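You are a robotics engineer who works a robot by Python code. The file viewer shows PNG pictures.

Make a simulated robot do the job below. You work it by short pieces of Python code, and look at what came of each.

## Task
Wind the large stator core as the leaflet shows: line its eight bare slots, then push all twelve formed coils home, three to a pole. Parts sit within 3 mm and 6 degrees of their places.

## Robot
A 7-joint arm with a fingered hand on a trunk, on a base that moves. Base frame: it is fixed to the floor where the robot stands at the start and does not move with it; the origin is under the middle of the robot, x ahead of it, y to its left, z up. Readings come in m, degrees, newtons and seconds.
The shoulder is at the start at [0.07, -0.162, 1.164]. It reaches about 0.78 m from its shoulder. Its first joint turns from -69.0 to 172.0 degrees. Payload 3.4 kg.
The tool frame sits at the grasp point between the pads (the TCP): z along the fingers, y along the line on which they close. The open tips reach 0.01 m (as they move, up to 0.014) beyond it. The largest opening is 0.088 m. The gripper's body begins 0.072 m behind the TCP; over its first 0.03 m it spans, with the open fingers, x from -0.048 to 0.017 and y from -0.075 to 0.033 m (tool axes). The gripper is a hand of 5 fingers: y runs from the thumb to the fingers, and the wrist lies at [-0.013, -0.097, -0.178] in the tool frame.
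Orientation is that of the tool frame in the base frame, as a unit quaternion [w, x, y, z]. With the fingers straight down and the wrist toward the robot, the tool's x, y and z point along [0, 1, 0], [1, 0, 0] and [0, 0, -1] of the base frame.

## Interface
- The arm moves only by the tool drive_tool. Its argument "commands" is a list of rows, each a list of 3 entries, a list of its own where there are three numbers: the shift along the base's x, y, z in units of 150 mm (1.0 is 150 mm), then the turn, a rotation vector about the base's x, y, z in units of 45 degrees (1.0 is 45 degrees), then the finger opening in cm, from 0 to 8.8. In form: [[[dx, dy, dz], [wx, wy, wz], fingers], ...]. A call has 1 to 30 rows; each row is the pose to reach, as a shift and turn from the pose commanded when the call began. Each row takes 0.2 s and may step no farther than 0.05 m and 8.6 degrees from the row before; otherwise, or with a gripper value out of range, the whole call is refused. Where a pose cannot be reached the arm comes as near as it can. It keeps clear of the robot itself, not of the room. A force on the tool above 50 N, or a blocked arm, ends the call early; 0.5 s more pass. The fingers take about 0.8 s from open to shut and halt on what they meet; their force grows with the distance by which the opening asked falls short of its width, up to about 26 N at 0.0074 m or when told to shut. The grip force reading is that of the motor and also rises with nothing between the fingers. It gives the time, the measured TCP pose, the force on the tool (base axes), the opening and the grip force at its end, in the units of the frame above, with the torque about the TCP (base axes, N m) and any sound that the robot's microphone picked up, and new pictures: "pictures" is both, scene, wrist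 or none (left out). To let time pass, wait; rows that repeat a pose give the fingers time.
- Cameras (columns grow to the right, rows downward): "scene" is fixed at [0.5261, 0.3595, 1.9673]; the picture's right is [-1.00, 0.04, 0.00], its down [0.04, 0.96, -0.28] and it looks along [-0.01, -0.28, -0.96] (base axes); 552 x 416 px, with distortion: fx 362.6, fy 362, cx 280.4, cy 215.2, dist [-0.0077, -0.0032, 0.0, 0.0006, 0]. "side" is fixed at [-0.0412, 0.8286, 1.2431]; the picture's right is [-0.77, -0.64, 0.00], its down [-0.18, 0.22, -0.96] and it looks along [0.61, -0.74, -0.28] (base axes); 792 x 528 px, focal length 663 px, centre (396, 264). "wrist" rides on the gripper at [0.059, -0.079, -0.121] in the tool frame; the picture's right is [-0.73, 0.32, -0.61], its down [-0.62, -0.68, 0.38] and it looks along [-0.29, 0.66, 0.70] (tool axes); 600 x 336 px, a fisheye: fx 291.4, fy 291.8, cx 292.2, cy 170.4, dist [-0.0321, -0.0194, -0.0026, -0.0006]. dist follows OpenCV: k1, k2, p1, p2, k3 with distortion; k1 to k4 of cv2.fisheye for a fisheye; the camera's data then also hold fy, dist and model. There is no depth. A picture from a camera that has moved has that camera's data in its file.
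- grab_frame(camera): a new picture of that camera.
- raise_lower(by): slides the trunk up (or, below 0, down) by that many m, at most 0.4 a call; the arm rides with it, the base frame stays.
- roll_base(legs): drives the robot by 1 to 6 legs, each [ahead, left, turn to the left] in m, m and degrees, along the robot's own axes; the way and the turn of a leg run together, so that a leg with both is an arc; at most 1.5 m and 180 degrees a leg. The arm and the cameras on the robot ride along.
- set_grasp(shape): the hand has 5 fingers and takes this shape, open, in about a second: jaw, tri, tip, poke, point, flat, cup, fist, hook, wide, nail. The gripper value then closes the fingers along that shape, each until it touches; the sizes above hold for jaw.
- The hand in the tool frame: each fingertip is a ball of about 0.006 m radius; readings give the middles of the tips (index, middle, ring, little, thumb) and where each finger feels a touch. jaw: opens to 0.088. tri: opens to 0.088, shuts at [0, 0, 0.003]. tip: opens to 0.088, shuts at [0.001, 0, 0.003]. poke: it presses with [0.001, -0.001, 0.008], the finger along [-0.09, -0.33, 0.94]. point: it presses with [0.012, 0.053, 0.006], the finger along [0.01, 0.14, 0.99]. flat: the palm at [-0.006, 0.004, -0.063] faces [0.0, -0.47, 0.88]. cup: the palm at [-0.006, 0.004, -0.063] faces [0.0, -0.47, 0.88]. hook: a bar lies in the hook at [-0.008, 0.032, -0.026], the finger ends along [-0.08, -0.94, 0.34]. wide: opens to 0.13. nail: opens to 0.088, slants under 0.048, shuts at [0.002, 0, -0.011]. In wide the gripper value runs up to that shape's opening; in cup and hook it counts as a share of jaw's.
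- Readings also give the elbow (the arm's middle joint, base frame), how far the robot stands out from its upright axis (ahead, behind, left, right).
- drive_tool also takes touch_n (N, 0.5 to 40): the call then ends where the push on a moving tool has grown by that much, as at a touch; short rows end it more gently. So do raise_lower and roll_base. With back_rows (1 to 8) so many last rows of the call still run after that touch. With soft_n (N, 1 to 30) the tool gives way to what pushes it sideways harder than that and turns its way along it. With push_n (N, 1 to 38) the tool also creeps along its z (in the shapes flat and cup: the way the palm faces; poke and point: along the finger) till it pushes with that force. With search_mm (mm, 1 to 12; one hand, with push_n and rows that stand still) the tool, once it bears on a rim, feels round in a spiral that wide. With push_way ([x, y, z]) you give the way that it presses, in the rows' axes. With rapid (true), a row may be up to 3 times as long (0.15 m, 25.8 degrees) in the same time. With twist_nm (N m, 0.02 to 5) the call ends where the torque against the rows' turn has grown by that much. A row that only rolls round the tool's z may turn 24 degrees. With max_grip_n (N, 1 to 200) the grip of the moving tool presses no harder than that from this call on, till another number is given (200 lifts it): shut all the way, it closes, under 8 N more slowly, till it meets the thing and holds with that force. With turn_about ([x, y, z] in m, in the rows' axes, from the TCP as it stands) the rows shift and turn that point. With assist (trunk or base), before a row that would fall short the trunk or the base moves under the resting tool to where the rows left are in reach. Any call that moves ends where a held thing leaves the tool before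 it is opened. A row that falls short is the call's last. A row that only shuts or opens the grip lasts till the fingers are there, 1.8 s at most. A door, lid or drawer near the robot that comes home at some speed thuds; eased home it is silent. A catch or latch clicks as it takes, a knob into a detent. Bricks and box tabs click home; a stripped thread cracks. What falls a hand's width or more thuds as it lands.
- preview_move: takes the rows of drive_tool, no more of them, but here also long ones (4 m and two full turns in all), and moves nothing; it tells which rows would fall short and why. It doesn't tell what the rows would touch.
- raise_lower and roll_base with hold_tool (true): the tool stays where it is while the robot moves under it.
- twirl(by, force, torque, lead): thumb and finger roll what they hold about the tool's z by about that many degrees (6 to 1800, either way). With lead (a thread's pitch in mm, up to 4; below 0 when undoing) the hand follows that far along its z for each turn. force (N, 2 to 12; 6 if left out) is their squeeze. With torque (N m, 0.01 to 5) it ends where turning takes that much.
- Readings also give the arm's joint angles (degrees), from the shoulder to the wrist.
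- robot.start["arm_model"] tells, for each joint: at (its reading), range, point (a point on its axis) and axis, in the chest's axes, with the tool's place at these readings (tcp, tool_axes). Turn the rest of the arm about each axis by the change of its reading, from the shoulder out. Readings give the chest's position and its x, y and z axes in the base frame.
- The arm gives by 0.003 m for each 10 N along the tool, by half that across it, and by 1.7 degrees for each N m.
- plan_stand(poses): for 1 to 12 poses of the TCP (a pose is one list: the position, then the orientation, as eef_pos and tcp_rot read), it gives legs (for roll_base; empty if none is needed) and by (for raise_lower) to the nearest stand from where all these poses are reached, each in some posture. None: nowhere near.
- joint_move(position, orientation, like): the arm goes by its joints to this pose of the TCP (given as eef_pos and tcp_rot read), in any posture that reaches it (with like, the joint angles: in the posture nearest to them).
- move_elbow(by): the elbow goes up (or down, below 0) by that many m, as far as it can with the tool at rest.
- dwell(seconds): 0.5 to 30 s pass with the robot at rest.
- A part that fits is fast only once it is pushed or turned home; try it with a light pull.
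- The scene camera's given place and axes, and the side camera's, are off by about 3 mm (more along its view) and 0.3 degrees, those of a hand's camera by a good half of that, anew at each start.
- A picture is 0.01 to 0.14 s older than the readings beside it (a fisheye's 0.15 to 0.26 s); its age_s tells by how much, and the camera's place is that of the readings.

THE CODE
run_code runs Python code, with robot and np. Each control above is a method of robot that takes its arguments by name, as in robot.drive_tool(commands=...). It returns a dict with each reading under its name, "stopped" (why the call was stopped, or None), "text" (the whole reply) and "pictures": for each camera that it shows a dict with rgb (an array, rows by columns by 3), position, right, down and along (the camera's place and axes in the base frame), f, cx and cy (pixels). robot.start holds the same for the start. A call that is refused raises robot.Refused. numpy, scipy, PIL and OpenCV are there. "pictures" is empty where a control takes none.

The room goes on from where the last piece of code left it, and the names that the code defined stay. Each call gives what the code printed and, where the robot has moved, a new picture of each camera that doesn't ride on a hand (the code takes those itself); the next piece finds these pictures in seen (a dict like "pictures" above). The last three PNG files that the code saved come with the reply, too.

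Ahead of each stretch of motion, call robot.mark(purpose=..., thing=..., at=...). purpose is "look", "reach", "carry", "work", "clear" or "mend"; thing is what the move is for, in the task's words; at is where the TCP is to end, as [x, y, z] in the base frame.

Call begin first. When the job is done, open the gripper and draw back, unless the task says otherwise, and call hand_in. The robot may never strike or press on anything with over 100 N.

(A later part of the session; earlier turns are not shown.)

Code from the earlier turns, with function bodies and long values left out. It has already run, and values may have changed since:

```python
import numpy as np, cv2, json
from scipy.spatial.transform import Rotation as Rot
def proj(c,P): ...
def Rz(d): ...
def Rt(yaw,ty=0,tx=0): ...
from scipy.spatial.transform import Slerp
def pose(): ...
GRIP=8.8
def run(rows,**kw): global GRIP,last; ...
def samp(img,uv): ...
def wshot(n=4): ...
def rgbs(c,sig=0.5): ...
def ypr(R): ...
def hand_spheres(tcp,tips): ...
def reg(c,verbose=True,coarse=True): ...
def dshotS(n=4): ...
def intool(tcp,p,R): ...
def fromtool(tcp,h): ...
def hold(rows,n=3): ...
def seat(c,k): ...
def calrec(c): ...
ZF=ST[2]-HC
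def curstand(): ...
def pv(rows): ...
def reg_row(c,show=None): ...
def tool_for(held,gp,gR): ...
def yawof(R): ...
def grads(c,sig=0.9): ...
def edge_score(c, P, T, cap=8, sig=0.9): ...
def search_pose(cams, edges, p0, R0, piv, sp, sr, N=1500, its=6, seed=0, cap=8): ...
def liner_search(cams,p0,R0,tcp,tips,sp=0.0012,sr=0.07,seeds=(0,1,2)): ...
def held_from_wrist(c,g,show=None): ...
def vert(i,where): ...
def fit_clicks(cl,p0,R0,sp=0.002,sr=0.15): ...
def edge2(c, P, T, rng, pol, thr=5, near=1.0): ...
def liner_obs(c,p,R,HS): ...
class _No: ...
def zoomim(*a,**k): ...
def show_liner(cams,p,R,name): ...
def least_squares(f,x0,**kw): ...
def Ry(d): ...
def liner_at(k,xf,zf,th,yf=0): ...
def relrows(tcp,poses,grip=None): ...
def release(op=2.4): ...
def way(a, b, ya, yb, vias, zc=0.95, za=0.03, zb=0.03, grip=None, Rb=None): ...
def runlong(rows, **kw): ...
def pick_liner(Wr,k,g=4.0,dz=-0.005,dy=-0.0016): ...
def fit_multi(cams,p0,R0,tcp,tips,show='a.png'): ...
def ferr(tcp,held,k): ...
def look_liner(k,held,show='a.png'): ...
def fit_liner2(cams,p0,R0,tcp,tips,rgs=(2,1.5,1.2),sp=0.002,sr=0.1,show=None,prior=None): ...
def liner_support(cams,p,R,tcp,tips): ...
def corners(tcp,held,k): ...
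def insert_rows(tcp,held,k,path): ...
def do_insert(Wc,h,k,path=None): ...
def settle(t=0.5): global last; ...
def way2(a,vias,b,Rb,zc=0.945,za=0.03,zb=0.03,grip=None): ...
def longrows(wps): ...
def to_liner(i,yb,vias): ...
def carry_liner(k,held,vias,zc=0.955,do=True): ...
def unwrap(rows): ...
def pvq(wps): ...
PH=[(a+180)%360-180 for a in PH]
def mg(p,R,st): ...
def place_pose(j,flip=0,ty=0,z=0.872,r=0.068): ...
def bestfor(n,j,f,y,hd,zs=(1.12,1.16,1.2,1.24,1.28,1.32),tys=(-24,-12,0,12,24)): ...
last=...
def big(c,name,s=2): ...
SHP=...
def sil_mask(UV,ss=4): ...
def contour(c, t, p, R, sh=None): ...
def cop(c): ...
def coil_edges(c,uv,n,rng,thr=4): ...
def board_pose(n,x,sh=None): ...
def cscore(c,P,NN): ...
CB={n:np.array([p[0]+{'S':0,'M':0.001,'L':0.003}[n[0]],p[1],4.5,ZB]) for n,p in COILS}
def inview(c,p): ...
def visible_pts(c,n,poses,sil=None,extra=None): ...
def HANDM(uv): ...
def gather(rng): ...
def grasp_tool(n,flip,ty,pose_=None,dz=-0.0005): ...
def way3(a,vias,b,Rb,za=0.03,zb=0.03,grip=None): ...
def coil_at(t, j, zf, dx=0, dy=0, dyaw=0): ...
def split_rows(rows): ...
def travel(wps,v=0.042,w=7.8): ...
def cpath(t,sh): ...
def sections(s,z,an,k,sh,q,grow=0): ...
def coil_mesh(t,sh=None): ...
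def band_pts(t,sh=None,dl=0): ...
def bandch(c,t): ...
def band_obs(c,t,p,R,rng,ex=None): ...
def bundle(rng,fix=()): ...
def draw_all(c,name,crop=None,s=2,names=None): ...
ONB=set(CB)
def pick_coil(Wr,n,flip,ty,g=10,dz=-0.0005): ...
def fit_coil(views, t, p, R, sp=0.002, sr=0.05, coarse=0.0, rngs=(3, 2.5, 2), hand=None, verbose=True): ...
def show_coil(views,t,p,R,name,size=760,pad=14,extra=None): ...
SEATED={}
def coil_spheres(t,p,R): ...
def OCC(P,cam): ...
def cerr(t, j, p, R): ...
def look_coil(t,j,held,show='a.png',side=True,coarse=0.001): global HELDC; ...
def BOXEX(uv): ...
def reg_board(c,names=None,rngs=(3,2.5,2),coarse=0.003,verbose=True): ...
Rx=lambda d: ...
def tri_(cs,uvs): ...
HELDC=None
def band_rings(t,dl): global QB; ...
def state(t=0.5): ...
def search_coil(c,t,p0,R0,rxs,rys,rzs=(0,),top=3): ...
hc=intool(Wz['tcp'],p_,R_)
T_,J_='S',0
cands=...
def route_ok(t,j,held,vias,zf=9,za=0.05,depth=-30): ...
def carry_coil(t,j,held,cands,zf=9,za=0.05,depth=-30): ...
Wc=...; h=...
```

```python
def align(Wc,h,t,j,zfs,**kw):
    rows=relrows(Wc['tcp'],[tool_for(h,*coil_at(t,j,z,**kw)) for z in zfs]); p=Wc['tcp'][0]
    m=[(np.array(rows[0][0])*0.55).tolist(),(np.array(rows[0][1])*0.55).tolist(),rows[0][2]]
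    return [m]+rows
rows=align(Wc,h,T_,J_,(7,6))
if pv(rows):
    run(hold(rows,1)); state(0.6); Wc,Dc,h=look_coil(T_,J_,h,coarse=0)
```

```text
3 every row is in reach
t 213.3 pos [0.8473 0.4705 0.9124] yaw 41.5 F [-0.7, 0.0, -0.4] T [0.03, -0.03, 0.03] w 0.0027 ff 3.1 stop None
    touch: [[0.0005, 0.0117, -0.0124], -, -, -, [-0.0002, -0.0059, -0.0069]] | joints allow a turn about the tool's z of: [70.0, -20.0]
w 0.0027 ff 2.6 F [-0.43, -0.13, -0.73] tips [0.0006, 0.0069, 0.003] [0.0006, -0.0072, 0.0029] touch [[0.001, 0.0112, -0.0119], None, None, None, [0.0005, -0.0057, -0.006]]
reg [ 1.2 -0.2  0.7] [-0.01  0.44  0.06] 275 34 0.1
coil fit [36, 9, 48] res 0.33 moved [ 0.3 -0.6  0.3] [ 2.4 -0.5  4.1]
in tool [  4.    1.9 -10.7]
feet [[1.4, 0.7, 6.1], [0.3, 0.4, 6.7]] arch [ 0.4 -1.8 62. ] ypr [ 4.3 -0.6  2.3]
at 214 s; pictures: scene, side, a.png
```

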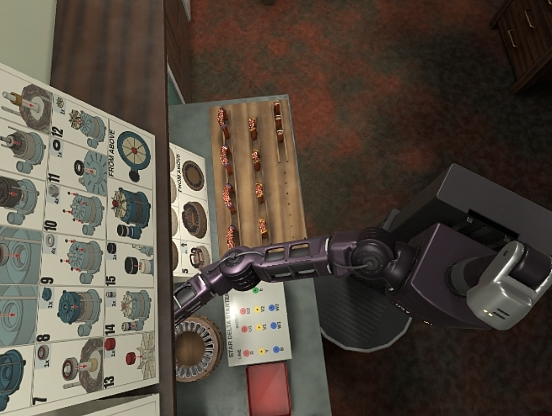

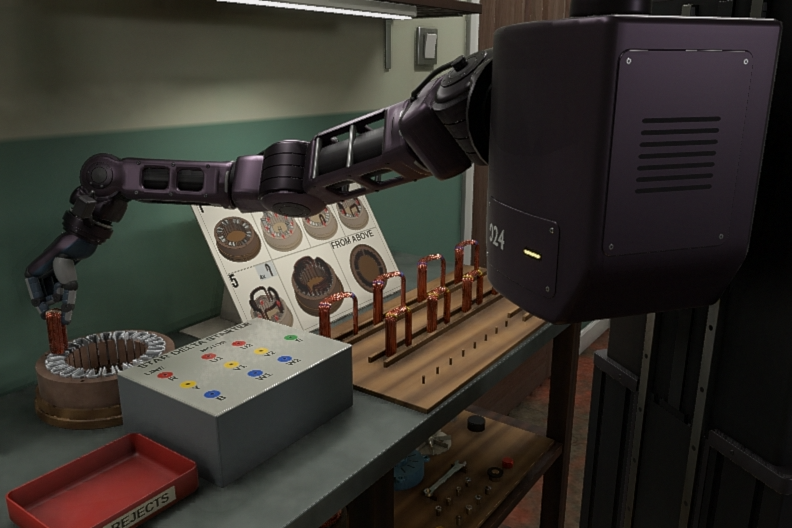

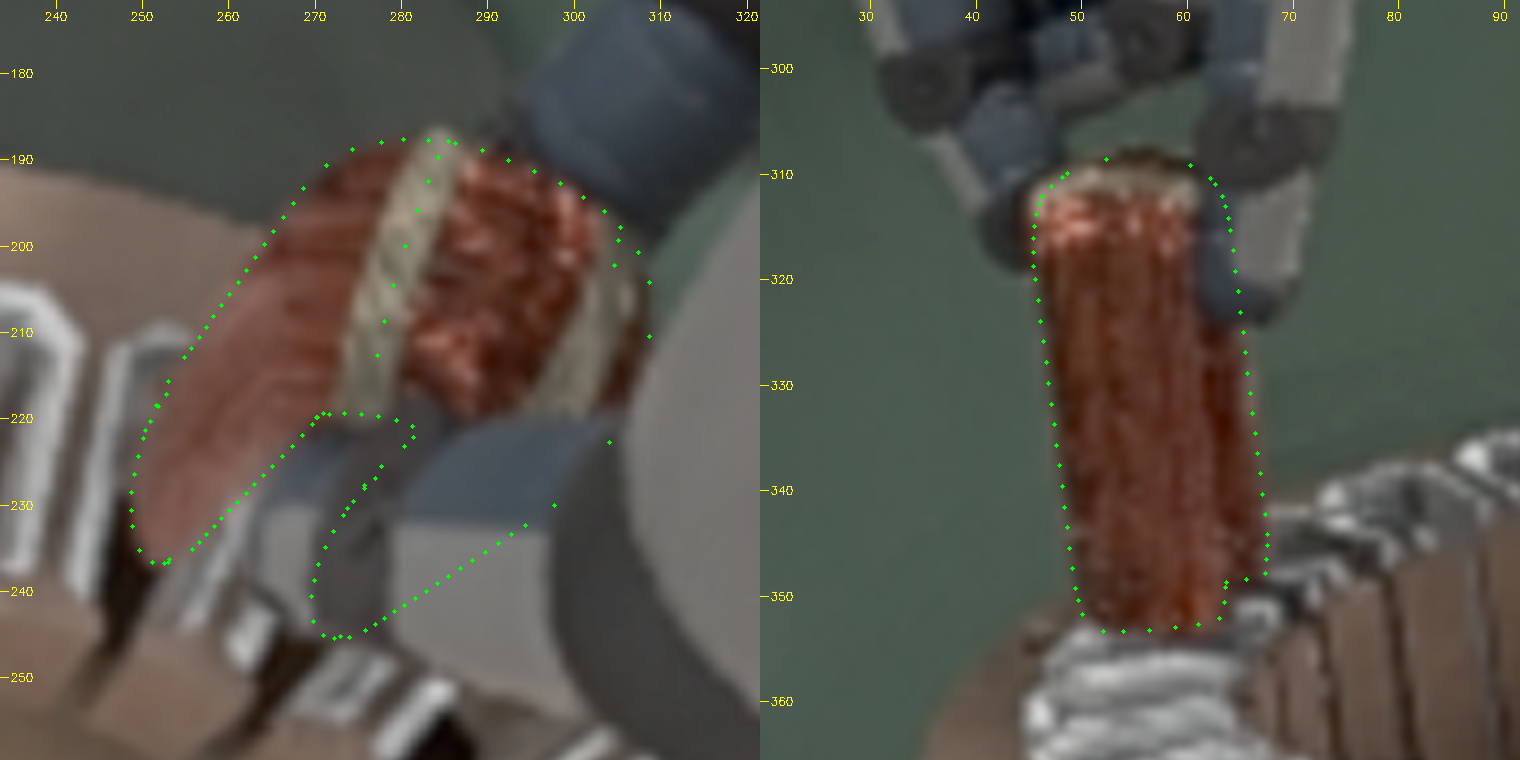

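```python
def feet_mid(t): return coil_mesh(t)[1][[0,-1]].mean(0)
def feet_goal(t,j,zf): p,R=coil_at(t,j,zf); return p+R@feet_mid(t)
def pose_by_feet(t,j,zf,R,d=(0,0)): return feet_goal(t,j,zf)+Rz(PH[j])@[d[0]/1000,d[1]/1000,0]-R@feet_mid(t),R
pc,Rc_=fromtool(Wc['tcp'],h); R1=Rz(-3)@Rc_
rows=relrows(Wc['tcp'],[tool_for(h,*pose_by_feet(T_,J_,z,R1)) for z in (5.5,4.5,3,1,-1.5,-4)])
if pv(rows):
    run(hold(rows,1),touch_n=3); state(0.5); Wc,Dc,h2=look_coil(T_,J_,h,coarse=0)
```

```text
6 every row is in reach
t 215.5 pos [0.8463 0.4698 0.9038] yaw 38.6 F [0.6, -0.6, -1.2] T [-0.02, 0.04, 0.01] w 0.0048 ff 3.2 stop None
    touch: [[-0.0001, 0.0109, -0.0117], -, -, -, [-0.0003, -0.0058, -0.0069]] | joints allow a turn about the tool's z of: [70.0, -20.0]
w 0.0048 ff 3.0 F [-0.16, -0.05, -0.47] tips [0.0006, 0.0069, 0.003] [-0.0003, -0.0078, 0.002] touch [[0.0014, 0.0109, -0.012], None, None, None, [0.0003, -0.0059, -0.0069]]
reg [ 1.9 -0.4  0.7] [-0.04  0.48 -0.05] 273 33 0.1
coil fit [29, 10, 32] res 0.19 moved [-0.1 -0.3 -0.6] [0.7 0.5 1.1]
in tool [  3.6   1.9 -10.2]
feet [[0.1, 0.4, -3.5], [-0.5, 0.4, -2.6]] arch [-0.1 -2.5 52.5] ypr [ 2.6 -0.1  3. ]
at 216 s; pictures: scene, side, a.png
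```

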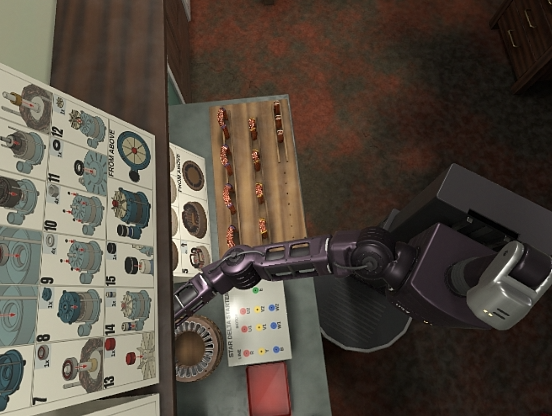

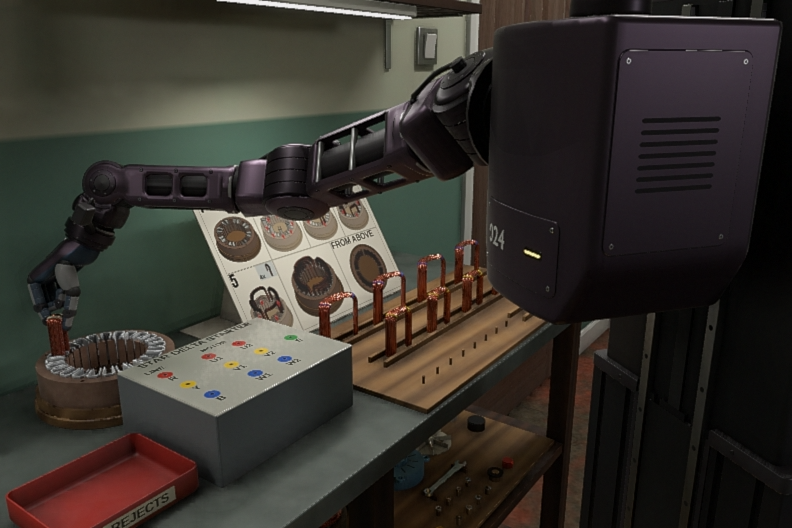

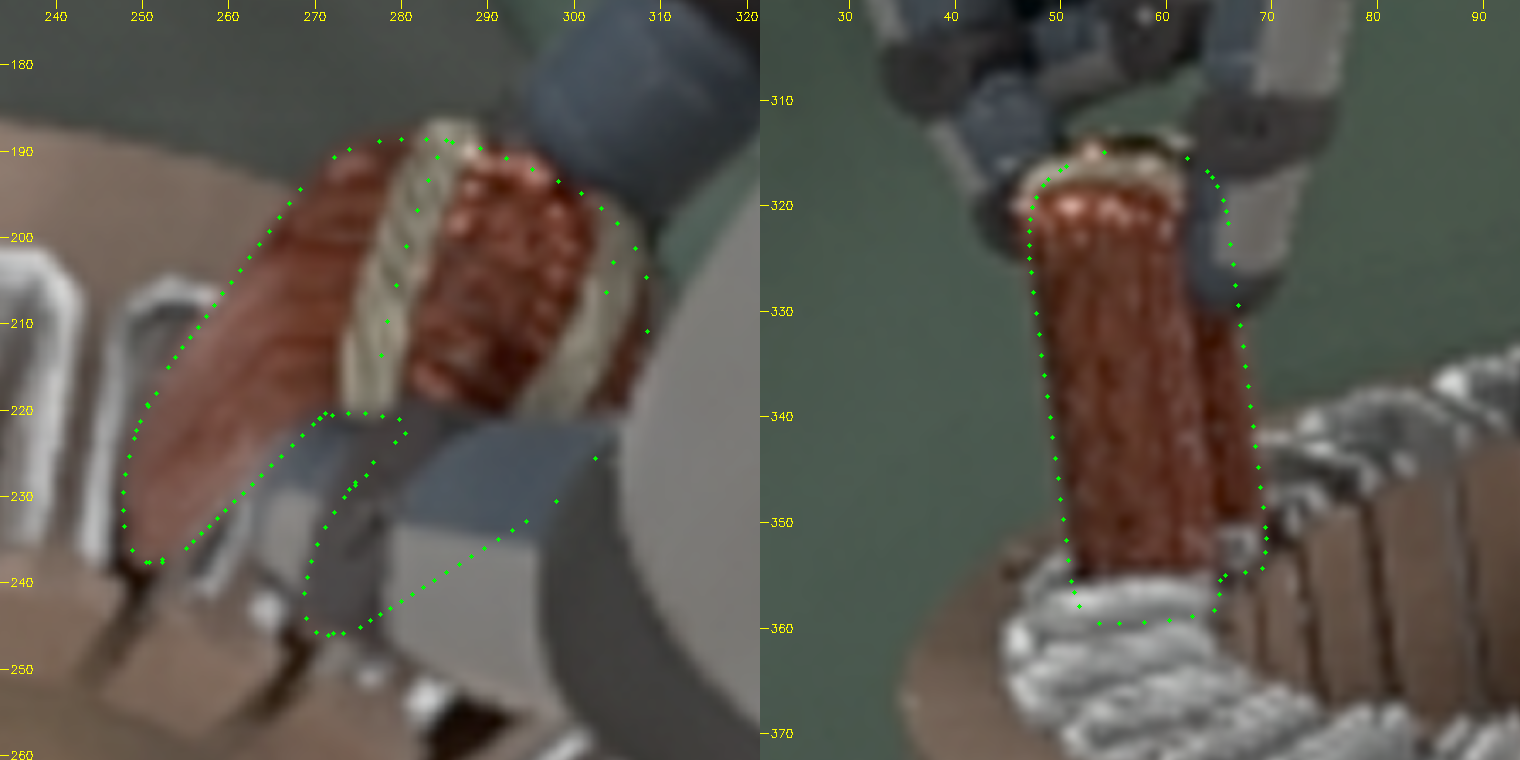

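```python
h=h2; pc,Rc_=fromtool(Wc['tcp'],h)
Rm=Slerp([0,1],Rot.from_matrix(np.array([Rc_,Rz(PH[J_])])))
poses=[tool_for(h,*pose_by_feet(T_,J_,z,Rm(f).as_matrix())) for z,f in ((-5,0.4),(-8,0.8),(-12,1),(-17,1),(-22,1),(-26,1),(-28,1))]
rows=relrows(Wc['tcp'],poses)
if pv(rows):
    run(hold(rows,1),touch_n=4); state(0.5); Wc,Dc,h2=look_coil(T_,J_,h,coarse=0)
```

```text
7 every row is in reach
t 217.8 pos [0.845  0.4717 0.8792] yaw 35.4 F [0.0, -0.9, -0.7] T [-0.01, 0.02, 0.04] w 0.0048 ff 2.7 stop None
    touch: [[0.0014, 0.0114, -0.0117], -, -, -, [0.0014, -0.0056, -0.0063]] | joints allow a turn about the tool's z of: [70.0, -20.0]
w 0.0048 ff 2.4 F [0.6, -0.38, -0.75] tips [0.0006, 0.0069, 0.003] [-0.0003, -0.0078, 0.002] touch [[0.0009, 0.0111, -0.0124], None, None, None, [0.0013, -0.0056, -0.0067]]
reg [1.2 0.1 0.1] [-0.01  0.34  0.03] 235 32 0.11
coil fit [18, 12, 18] res 0.32 moved [-0.4  0.5  1.5] [-1.  -0.7 -2.7]
in tool [  4.4   1.1 -11.5]
feet [[-0.0, 0.5, -26.6], [0.9, 0.3, -26.9]] arch [-0.2  1.3 28.9] ypr [-2.6 -0.7 -0.8]
at 218 s; pictures: scene, side, a.png
```

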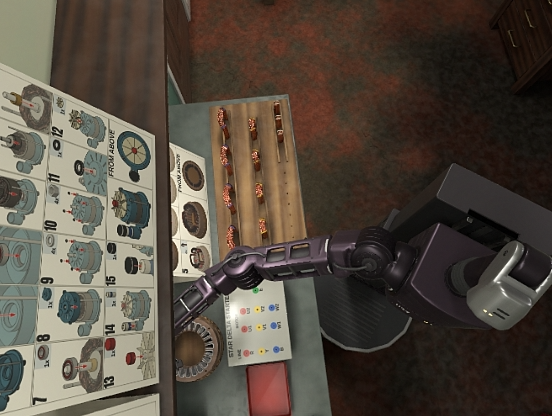

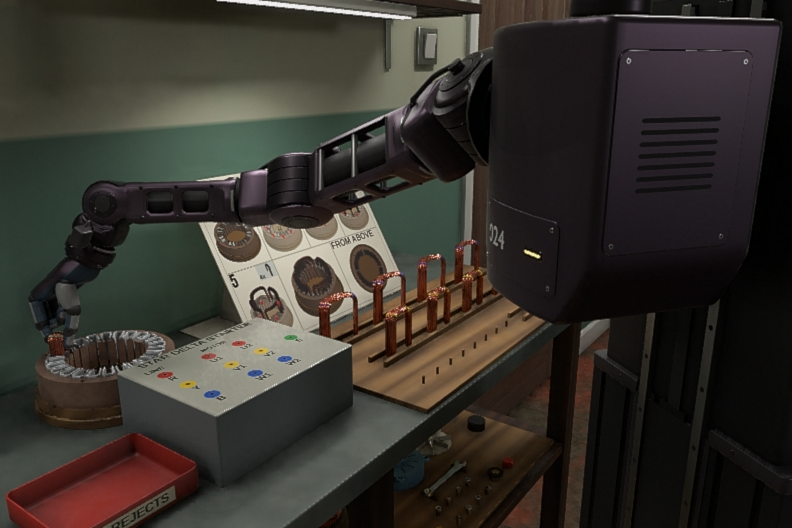

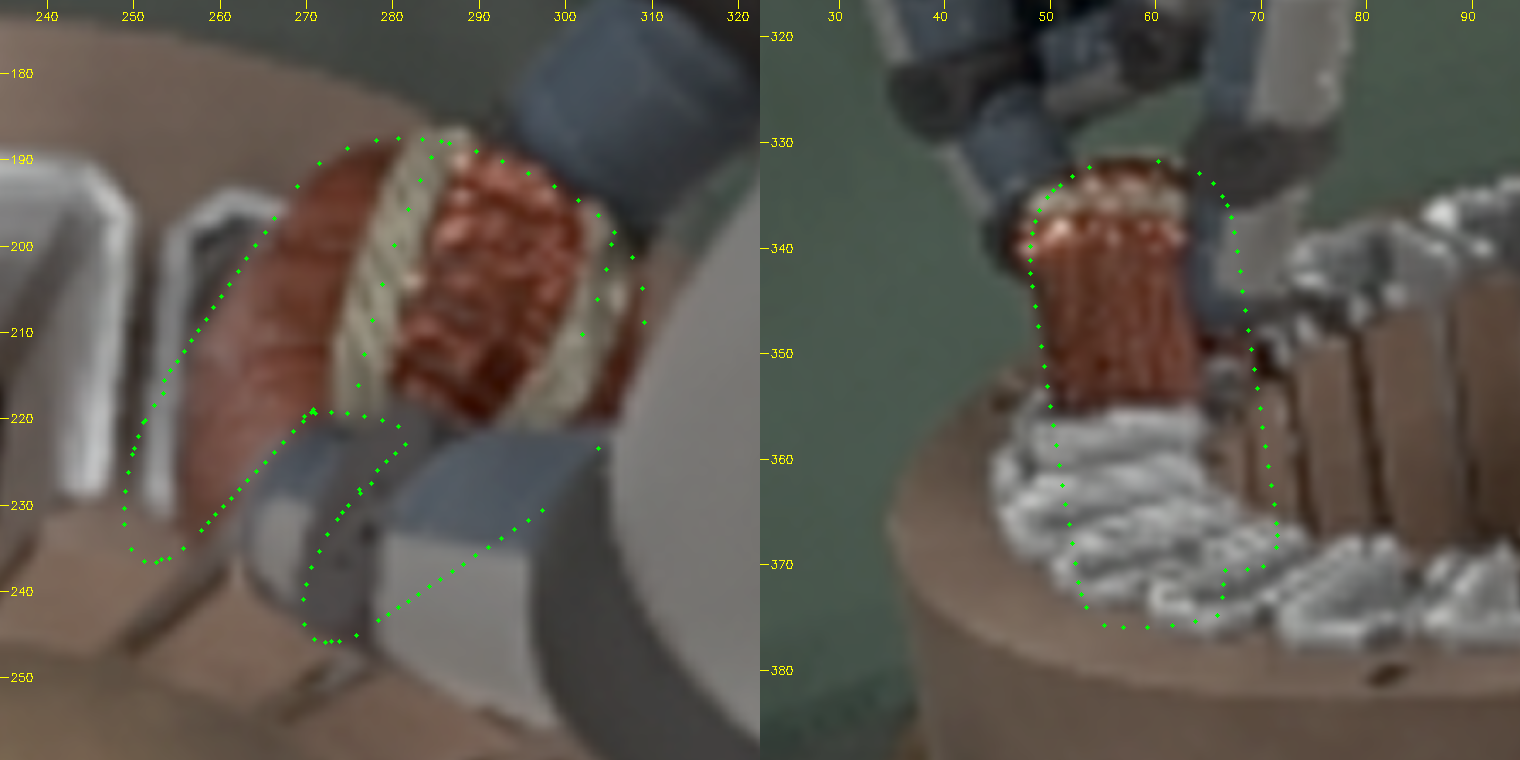

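```python
def fit_seated(t,j,zf0,show='a.png',side=True,W=None):
    global HELDC
    HELDC=(t,*coil_at(t,j,zf0)); W=W or reg(wshot(6)); D=dshotS(6); W['zmin']=ZF+0.004; D['zmin']=ZF+0.006; D['wt']=0.8; D['ex']=BOXEX
    for c in (W,D): rgbs(c); cop(c); bandch(c,t)
    # height by the bands and outline
    sc=[]
    for z in np.arange(-50,-10,0.5):
        p,R=coil_at(t,j,z); I,n,P=band_obs(W,t,p,R,None); sc.append((samp(bandch(W,t),proj(W,P)).mean() if len(I)>3 else -99,z))
    z=max(sc)[1]; print('band scan',z); hs=hand_spheres(W['tcp'],W['tips'])
    p,R=fit_coil([W,D] if side else [W],t,*coil_at(t,j,z),sp=0.001,sr=0.015,hand=hs); cerr(t,j,p,R); HELDC=None
    if show: show_coil([W,D],t,p,R,show)
    return W,D,(p,R)
robot.mark(purpose='clear',thing='small coil',at=[float(v) for v in pose()[0]])
run([[[0,0,0],[0,0,0],3.0]]); settle(0.5); print(last['text'][-300:])
Wq,Dq,ps=fit_seated('S',0,-38)
```

```text
t 219.7 pos [0.8448 0.4717 0.8796] yaw 35.4 F [0.5, -0.5, -0.3] T [0.03, 0.03, 0.01] w 0.0308 ff 0.0 stop None
    mean force: [-0.09, -0.04, -0.33] | joints allow a turn about the tool's z of: [70.0, -20.0]
.7, 8.0]
elbow: [0.6088, 0.234, 1.084]
trunk travel left (down, up): [-0.689, 0.251]
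robot x, y, heading: [0.1505, 0.2615, 57.8]
stands out: [0.596, 0.261, 0.261, 0.551]
chest position: [0.1516, 0.259, 1.2022]
chest axes: [[0.5375, 0.8433, -0.0007], [-0.8433, 0.5375, 0.0025], [0.0024, -0.0007, 1.0]]
reg [ 0.9 -0.2  0.1] [0.06 0.23 0.02] 211 29 0.11
band scan -43.0
coil fit [16, 20, 13] res 0.44 moved [ 1.1 -0.1 -1.7] [0.1 0.1 0.2]
feet [[1.1, 0.1, -44.7], [1.0, -0.1, -44.7]] arch [ 1.1 -0.1 11. ] ypr [0.2 0.1 0.1]
at 220 s; pictures: scene, side, a.png
```

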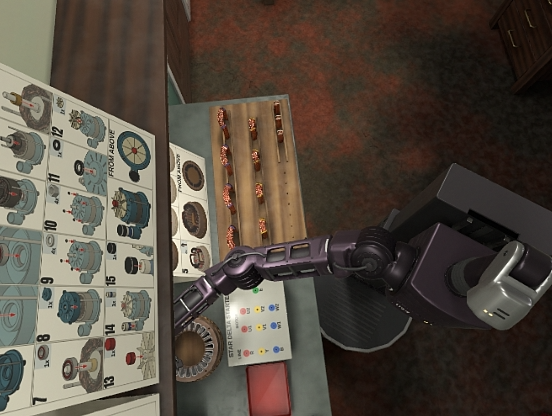

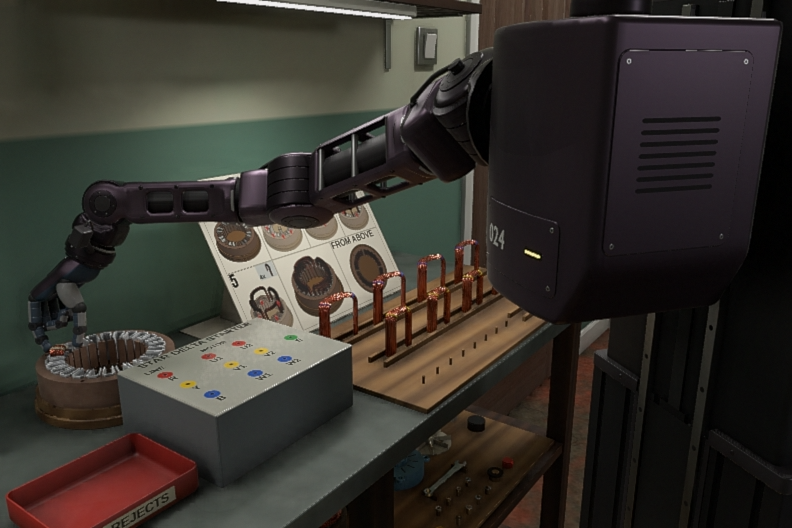

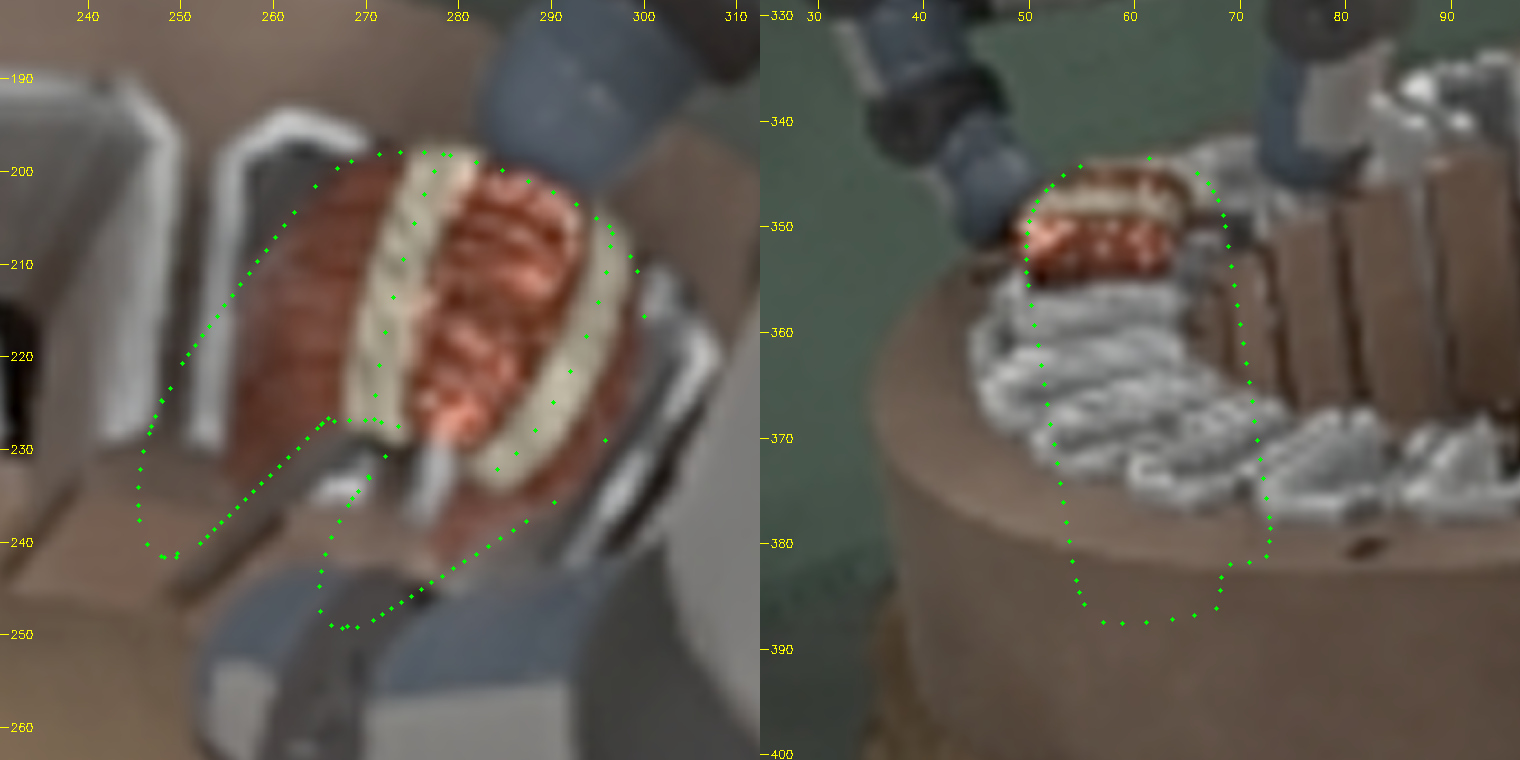

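```python
def push_home(W,t,j,ps,ty=None,F=12,op=None,lift=0.0035):
    # from the open hand round the arch: rise, shut the tips, press on the top of the arch
    p,R=W['tcp']; top=ps[0]+[0,0,SHP['b']]; R2=R if ty is None else Rt(yawof(R),ty); TP=np.array([0.0005,0,0.003])
    a=top+[0,0,0.0062+lift]-R2@TP; g0=GRIP
    robot.mark(purpose='work',thing={'S':'small','M':'middle','L':'large'}[t]+' coil',at=[float(v) for v in a-[0,0,lift]])
    Rm=Slerp([0,1],Rot.from_matrix(np.array([R,R2]))); need=a[2]-p[2]; rows=[]
    if need>0.003: rows+=relrows(W['tcp'],[(np.r_[p[:2],p[2]+0.7*need],Rm(0.4).as_matrix())],grip=g0)
    rows+=relrows(W['tcp'],[(a,Rm(0.8 if rows else 1).as_matrix())],grip=g0 if need>0.003 else g0*0.6)+relrows(W['tcp'],[(a,R2)],grip=0.0)
    if not pv(rows): return
    run(rows,max_grip_n=10)
    z0=pose()[0][2]; r=run([[[0,0,-d/0.15],[0,0,0],0.0] for d in np.arange(0.003,0.0161,0.002)],touch_n=F)
    print('pressed down by',round((z0-pose()[0][2])*1000,1),'mm',r.get('sound'),[l for l in r['text'].split('\n') if 'sound' in l or 'click' in l])
    return r
r=push_home(Wq,'S',0,ps,ty=10); print(r['text'])
Wq2,Dq2,ps2=fit_seated('S',0,-44)
```

```text
3 every row is in reach
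t 221.4 pos [0.8497 0.4731 0.8873] yaw 35.3 F [-0.7, -0.4, -0.3] T [0.0, 0.0, 0.01] w 0.0097 ff 0.1 stop None
    joints allow a turn about the tool's z of: [90.0, -40.0]
t 223.5 pos [0.8506 0.4739 0.8839] yaw 35.2 F [0.7, 1.5, 1.9] T [0.0, 0.02, 0.05] w 0.0 ff 10.3 stop stopped in row 7: the force on the tool changed by as much as was asked; the commanded pose now lies on the row's line, as far along as the tool got
    joints allow a turn about the tool's z of: [90.0, -40.0] | stopped in row 7: the force on the tool changed by as much as was asked; the commanded pose now lies on the row's line, as far along as the tool got
pressed down by 3.4 mm None []
time_s: 223.5
eef_pos: [0.8506, 0.4739, 0.8839]
tcp_rot: [-0.074, 0.458, 0.885, 0.044]
wrist_force: [0.7, 1.5, 1.9]
wrist_torque: [0.0, 0.02, 0.05]
gripper_width: 0.0
finger_force: 10.3
shape: tip
fingertips: [[0.0019, 0.001, 0.0034], [-0.0068, -0.0033, -0.0489], [-0.0211, -0.0051, -0.0543], [-0.0301, -0.0045, -0.0602], [-0.0008, -0.0057, 0.0024]]
joint angles: [37.6, 58.7, -32.2, 63.9, 61.9, -48.9, 19.0]
elbow: [0.6082, 0.1993, 1.0819]
joints allow a turn about the tool's z of: [90.0, -40.0]
trunk travel left (down, up): [-0.69, 0.25]
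robot x, y, heading: [0.1505, 0.2615, 57.8]
stands out: [0.59, 0.261, 0.261, 0.542]
chest position: [0.1518, 0.2592, 1.2035]
chest axes: [[0.5375, 0.8433, -0.0001], [-0.8433, 0.5375, 0.0022], [0.0019, -0.0011, 1.0]]
stopped in row 7: the force on the tool changed by as much as was asked; the commanded pose now lies on the row's line, as far along as the tool got
reg [ 1.  -0.7  0.2] [0.19 0.23 0.01] 252 32 0.18
band scan -45.5
coil fit [6, 2, 8] res 0.18 moved [ 0.9 -0.4 -0.2] [0.1 0.  0.3]
feet [[0.9, -0.1, -45.7], [0.8, -0.4, -45.7]] arch [ 0.9 -0.4 10. ] ypr [0.3 0.  0.1]
at 223 s; pictures: scene, side, a.png
```

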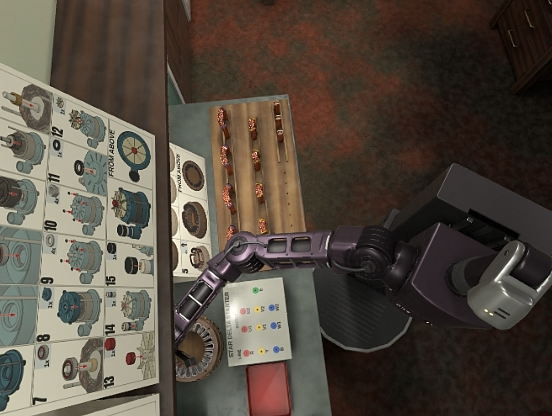

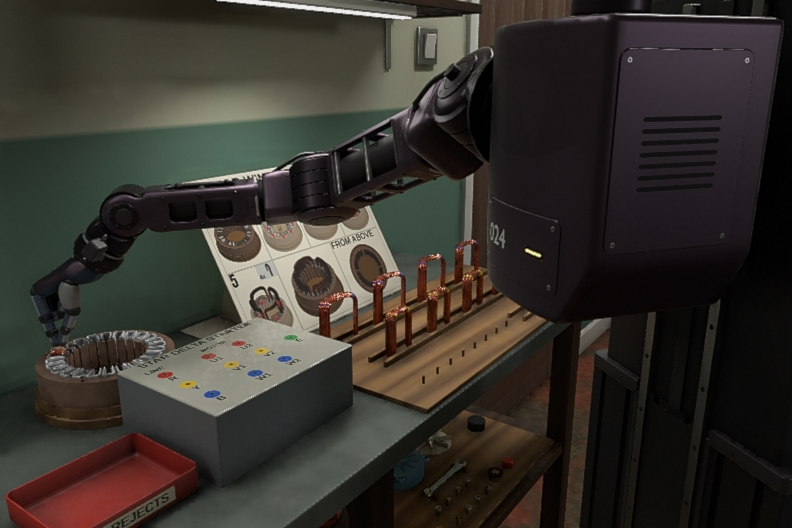

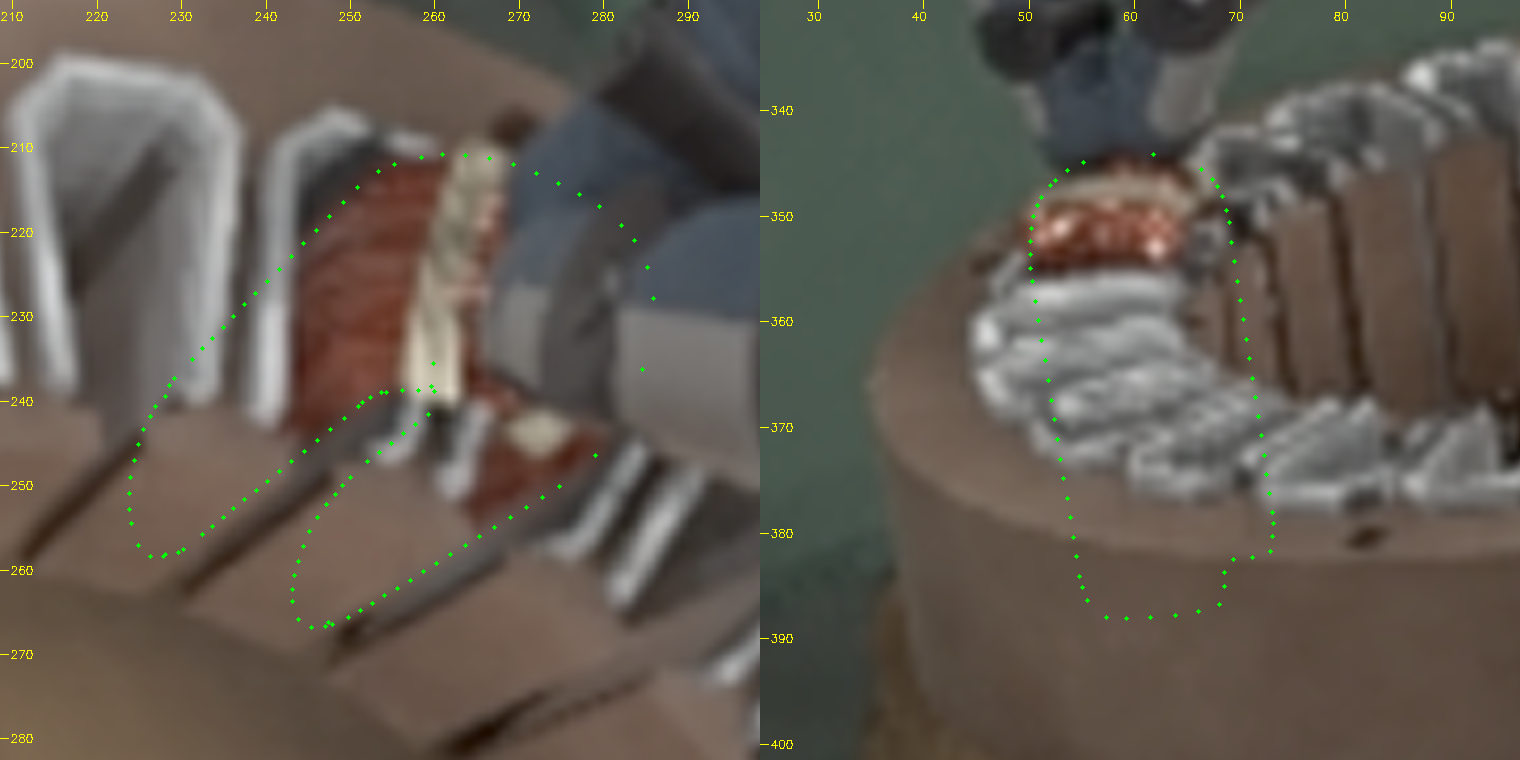

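```python
SEATED['S0']=coil_at('S',0,-45,dx=0.8)
NM={'S':'small coil','M':'middle coil','L':'large coil'}
def goto_coil(n,flip,ty,cands,depth,za=0.035,op=3.2,hov=0.021):
    p0,R0=pose(); g_,Rg=grasp_tool(n,flip,ty,dz=-depth); b=g_+[0,0,depth+hov]
    for vias in cands:
        w=way3(p0,vias,b,Rg,za=za,zb=0.02,grip=op); ok,n_,tx=pvq(w+[(g_,None,None),(g_+[0,0,0.06],None,None)]); print(n_,tx[:130])
        if ok: break
    else: return None
    robot.mark(purpose='reach',thing=NM[n[0]],at=[float(v) for v in g_])
    if not travel(w): return None
    settle(0.6); W=reg_board(wshot(6)); p,R=fit_coil([W],n[0],*board_pose(n,CB[n]),sp=0.001,sr=0.012); show_coil([W],n[0],p,R,'a.png',pad=30)
    yw=np.degrees(np.arctan2(R[1,0],R[0,0])); CB[n][:3]=[p[0],p[1],yw]; print(np.round(p,4),np.round(ypr(R),1)); return W
C2=[[(0.76,0.32,0.945,10,5),(0.69,0.12,0.945,-35,0),(0.60,-0.08,0.945,-100,0),(0.53,-0.2,0.94,-150,4)],
    [(0.74,0.30,0.945,10,0),(0.64,0.10,0.945,-30,0),(0.55,-0.10,0.945,-110,0)]]
TY=8
Wr=goto_coil('S1',1,TY,C2,0.012)
```

```text
30 every row is in reach
16 every row is in reach
t 227.9 pos [0.639  0.011  0.9427] yaw -70.1 F [-0.1, 0.6, -0.6] T [-0.01, 0.02, 0.01] w 0.0 ff 10.6 stop None
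    joints allow a turn about the tool's z of: [120.0, -360.0]
    [22.0, 128.7, -90.0, 126.0, 55.0, -51.0, 155.3] [0.508, 0.0397, 1.3608]
16 every row is in reach
t 232.2 pos [ 0.5038 -0.2485  0.8898] yaw -175.8 F [-0.2, -0.4, 0.2] T [-0.01, -0.01, -0.02] w 0.0315 ff 0.0 stop None
    joints allow a turn about the tool's z of: [10.0, -110.0]
    [76.7, 125.6, -147.1, 55.1, 117.2, -73.0, 152.7] [0.4521, -0.0528, 1.2248]
board reg [-0.9  0.9  0.1] [ 0.15  0.05 -0.24] 318 0.37
coil fit [79, 14] res 0.27 moved [ 0.1 -0.  -0.1] [0.4 0.7 2. ]
[ 0.5052 -0.2498  0.8671] [6.  0.7 0.4]
at 233 s; pictures: scene, side, a.png
```

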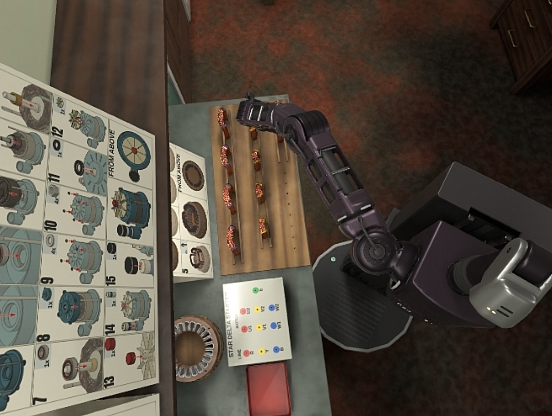

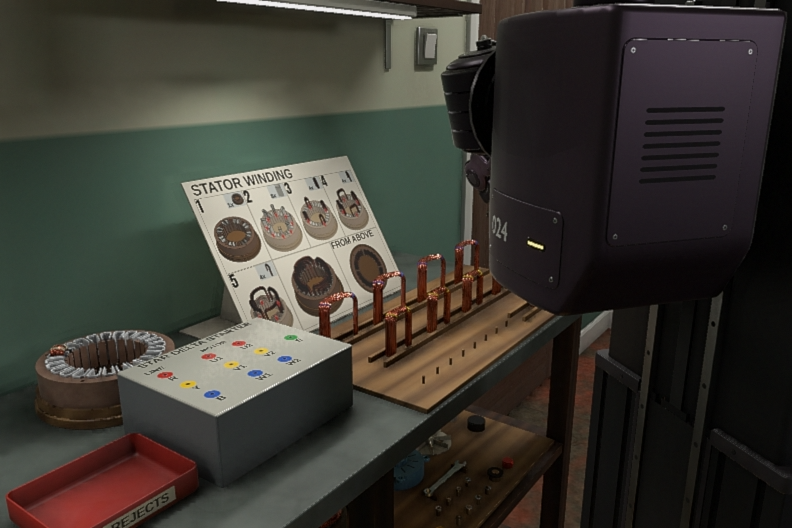

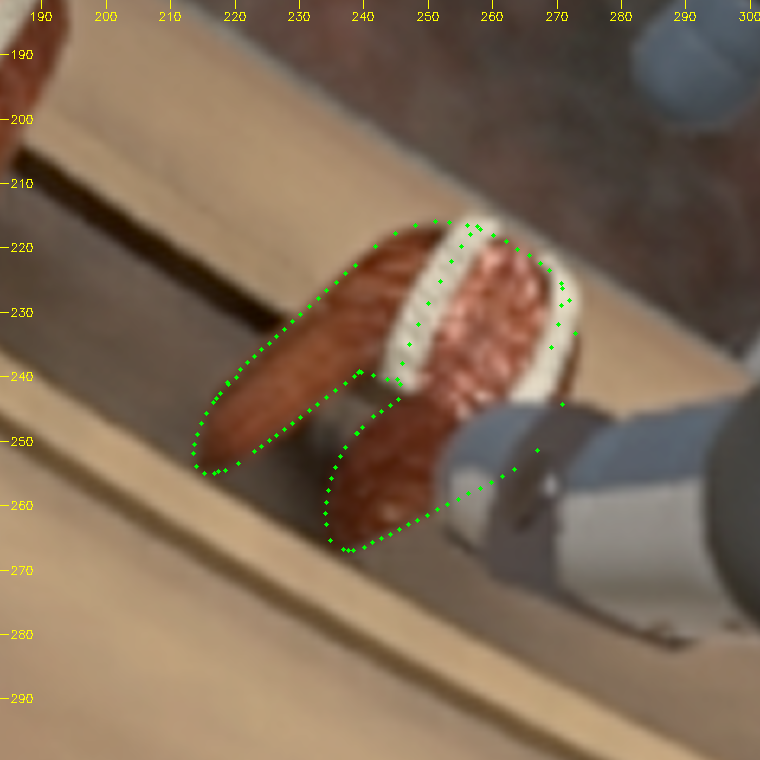

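```python
def way3(a,vias,b,Rb,za=0.03,zb=0.03,grip=None):
    W=[(np.array(a)+[0,0,za],None,None)] if za else []
    for v in vias: W.append((np.array(v[:3]),Rt(*v[3:]),grip))
    return W+[(np.array(b)+[0,0,zb],Rb,grip),(np.array(b),Rb,grip)]
def grip_coil(Wr,n,flip,ty,depth,g=3,py=0.001,tx=0,op=0.0,nh=1):
    p,R=Wr['tcp']; pc,Rc=board_pose(n,CB[n]); gR_=Rt(CB[n][2]+180*flip,ty,tx); gp_=pc-[0,0,depth]-gR_@[0.001,py,0.003]; d=gp_-p; H=-d[2]
    print('shift',np.round(d*1000,1),'turn',np.round(np.degrees(Rot.from_matrix(gR_@R.T).as_rotvec()),1))
    ds=[np.r_[d[:2]*0.8,-0.2*H],np.r_[d[:2],-0.55*H],np.r_[d[:2],-0.86*H],d,d]
    rows=relrows(Wr['tcp'],[(p+x,gR_) for x in ds]); rows+=[[rows[-1][0],rows[-1][1],op]]*nh
    if not pv(rows): return None
    run(rows,max_grip_n=g); ONB.discard(n); state(0.7)
    W=wshot(6); W=reg_board(W) if len(ONB)>3 else W
    p,R=fit_coil([W],n[0],pc,Rc,coarse=0.0015,sp=0.003); hc=intool(W['tcp'],p,R); print('in tool',np.round(hc[0]*1000,1),'ypr',np.round(ypr(R),1),'rise',round((p[2]-pc[2])*1000,1)); show_coil([W],n[0],p,R,'a.png'); return hc
CB['S1'][2]=5.0
hc=grip_coil(Wr,'S1',1,TY,0.012)
```

```text
shift [  3.8  -1.5 -31.2] turn [-0.5 -0.   1. ]
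6 every row is in reach
t 235.5 pos [ 0.5077 -0.2498  0.8585] yaw -175.0 F [-0.7, -0.3, 0.3] T [0.02, 0.0, -0.02] w 0.0072 ff 2.6 stop None
    mean force: [-0.15, 0.03, -0.11] | touch: [[0.0013, 0.0068, -0.0031], -, -, -, [0.0001, -0.0101, -0.0078]] | joints allow a turn about the tool's z of: [0.0, -100.0]
w 0.0059 ff 2.6 F [-0.04, 0.05, 0.14] tips [0.0013, 0.0067, 0.003] [0.0001, -0.0114, 0.0021] touch [[0.0009, 0.0059, -0.0027], None, None, None, [-0.0008, -0.0095, -0.0074]]
board reg [-0.9  1.   0.1] [ 0.06 -0.1  -0.31] 225 0.33
coil fit [72, 9] res 0.37 moved [3.4 0.7 0.8] [-0.5  1.9  2.2]
in tool [ 2.  -1.9 -9. ] ypr [ 7.2  2.  -0.5] rise 0.8
at 236 s; pictures: scene, side, a.png
```

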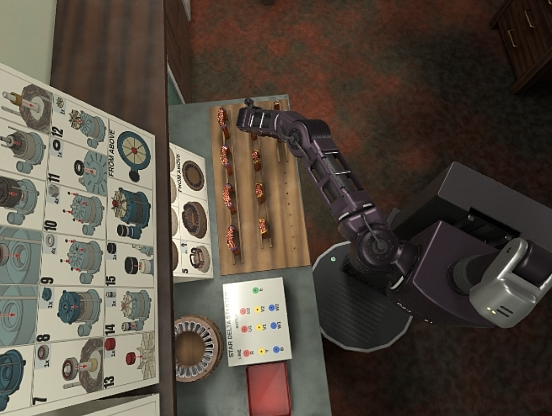

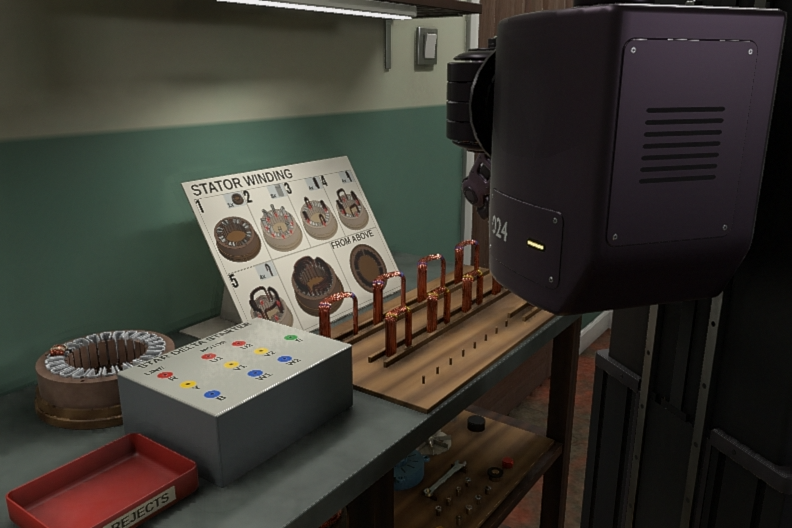

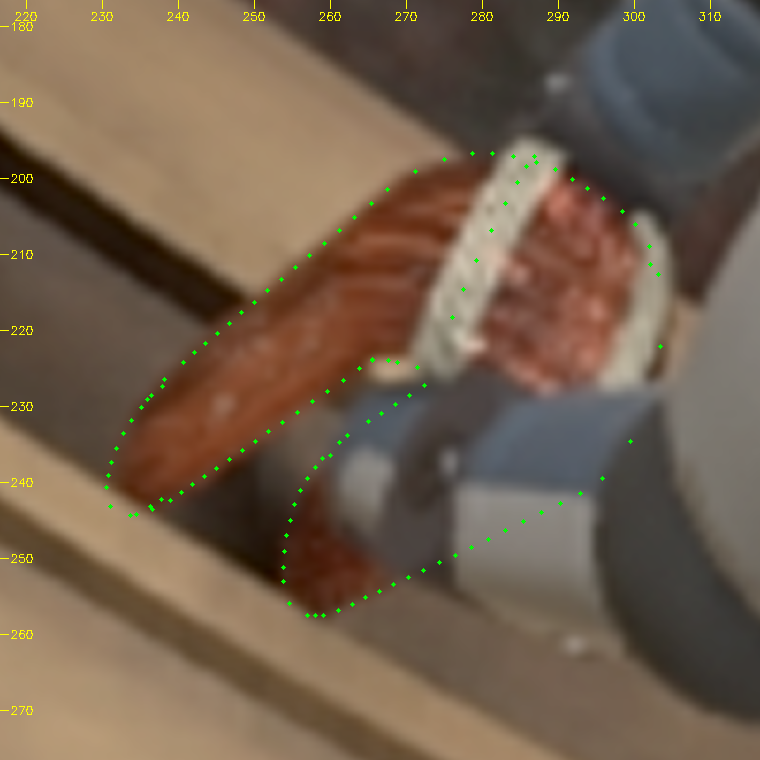

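```python
T_,J_='S',2
cands=[[(0.55,-0.19,0.965,-140,4),(0.63,-0.07,0.97,-85,4),(0.71,0.10,0.97,-25,5),(0.74,0.29,0.965,22,8)],
       [(0.53,-0.19,0.965,-140,0),(0.58,-0.04,0.97,-85,0),(0.65,0.12,0.97,-30,4),(0.72,0.29,0.965,20,8)]]
if carry_coil(T_,J_,hc,cands,za=0.035,zf=10): Wc,Dc,h=look_coil(T_,J_,hc)
```

```text
28 every row is in reach
17 every row is in reach
t 240.6 pos [ 0.6552 -0.0154  0.9702] yaw -66.1 F [-0.8, -0.5, -0.7] T [-0.02, -0.02, 0.01] w 0.0064 ff 3.3 stop None
    touch: [[0.0002, 0.0061, -0.003], -, -, -, [0.0001, -0.0101, -0.0079]] | joints allow a turn about the tool's z of: [130.0, -180.0]
    [38.0, 135.0, -98.1, 123.4, 51.6, -50.7, 143.1] [0.456, -0.0023, 1.361]
18 every row is in reach
t 245.4 pos [0.7528 0.3891 0.9188] yaw 39.1 F [-0.2, 0.2, -1.2] T [-0.01, -0.01, -0.01] w 0.006 ff 3.1 stop None
    touch: [[0.0008, 0.0055, -0.0038], -, -, -, [0.0004, -0.0102, -0.0082]] | joints allow a turn about the tool's z of: [120.0, -10.0]
    [-23.5, 96.7, -5.4, 102.3, 64.7, -29.0, 53.5] [0.604, 0.1025, 1.2278]
w 0.006 ff 2.7 F [0.06, 0.13, -0.94] tips [0.0013, 0.0067, 0.003] [0.0001, -0.0114, 0.0021] touch [[0.0012, 0.0062, -0.003], None, None, None, [0.0, -0.0098, -0.0081]]
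reg [-1.5  0.8 -0.6] [-0.33 -0.44 -0.18] 315 55 0.19
coil fit [69, 8, 48] res 0.33 moved [0.2 0.1 0.2] [ 0.9 -2.1 -1.5]
in tool [ 2.  -2.1 -9.2]
feet [[4.1, 1.0, 10.5], [4.7, -0.1, 10.9]] arch [ 2.2 -0.6 66.4] ypr [-1.6 -2.2  1.2]
at 246 s; pictures: scene, side, a.png
```

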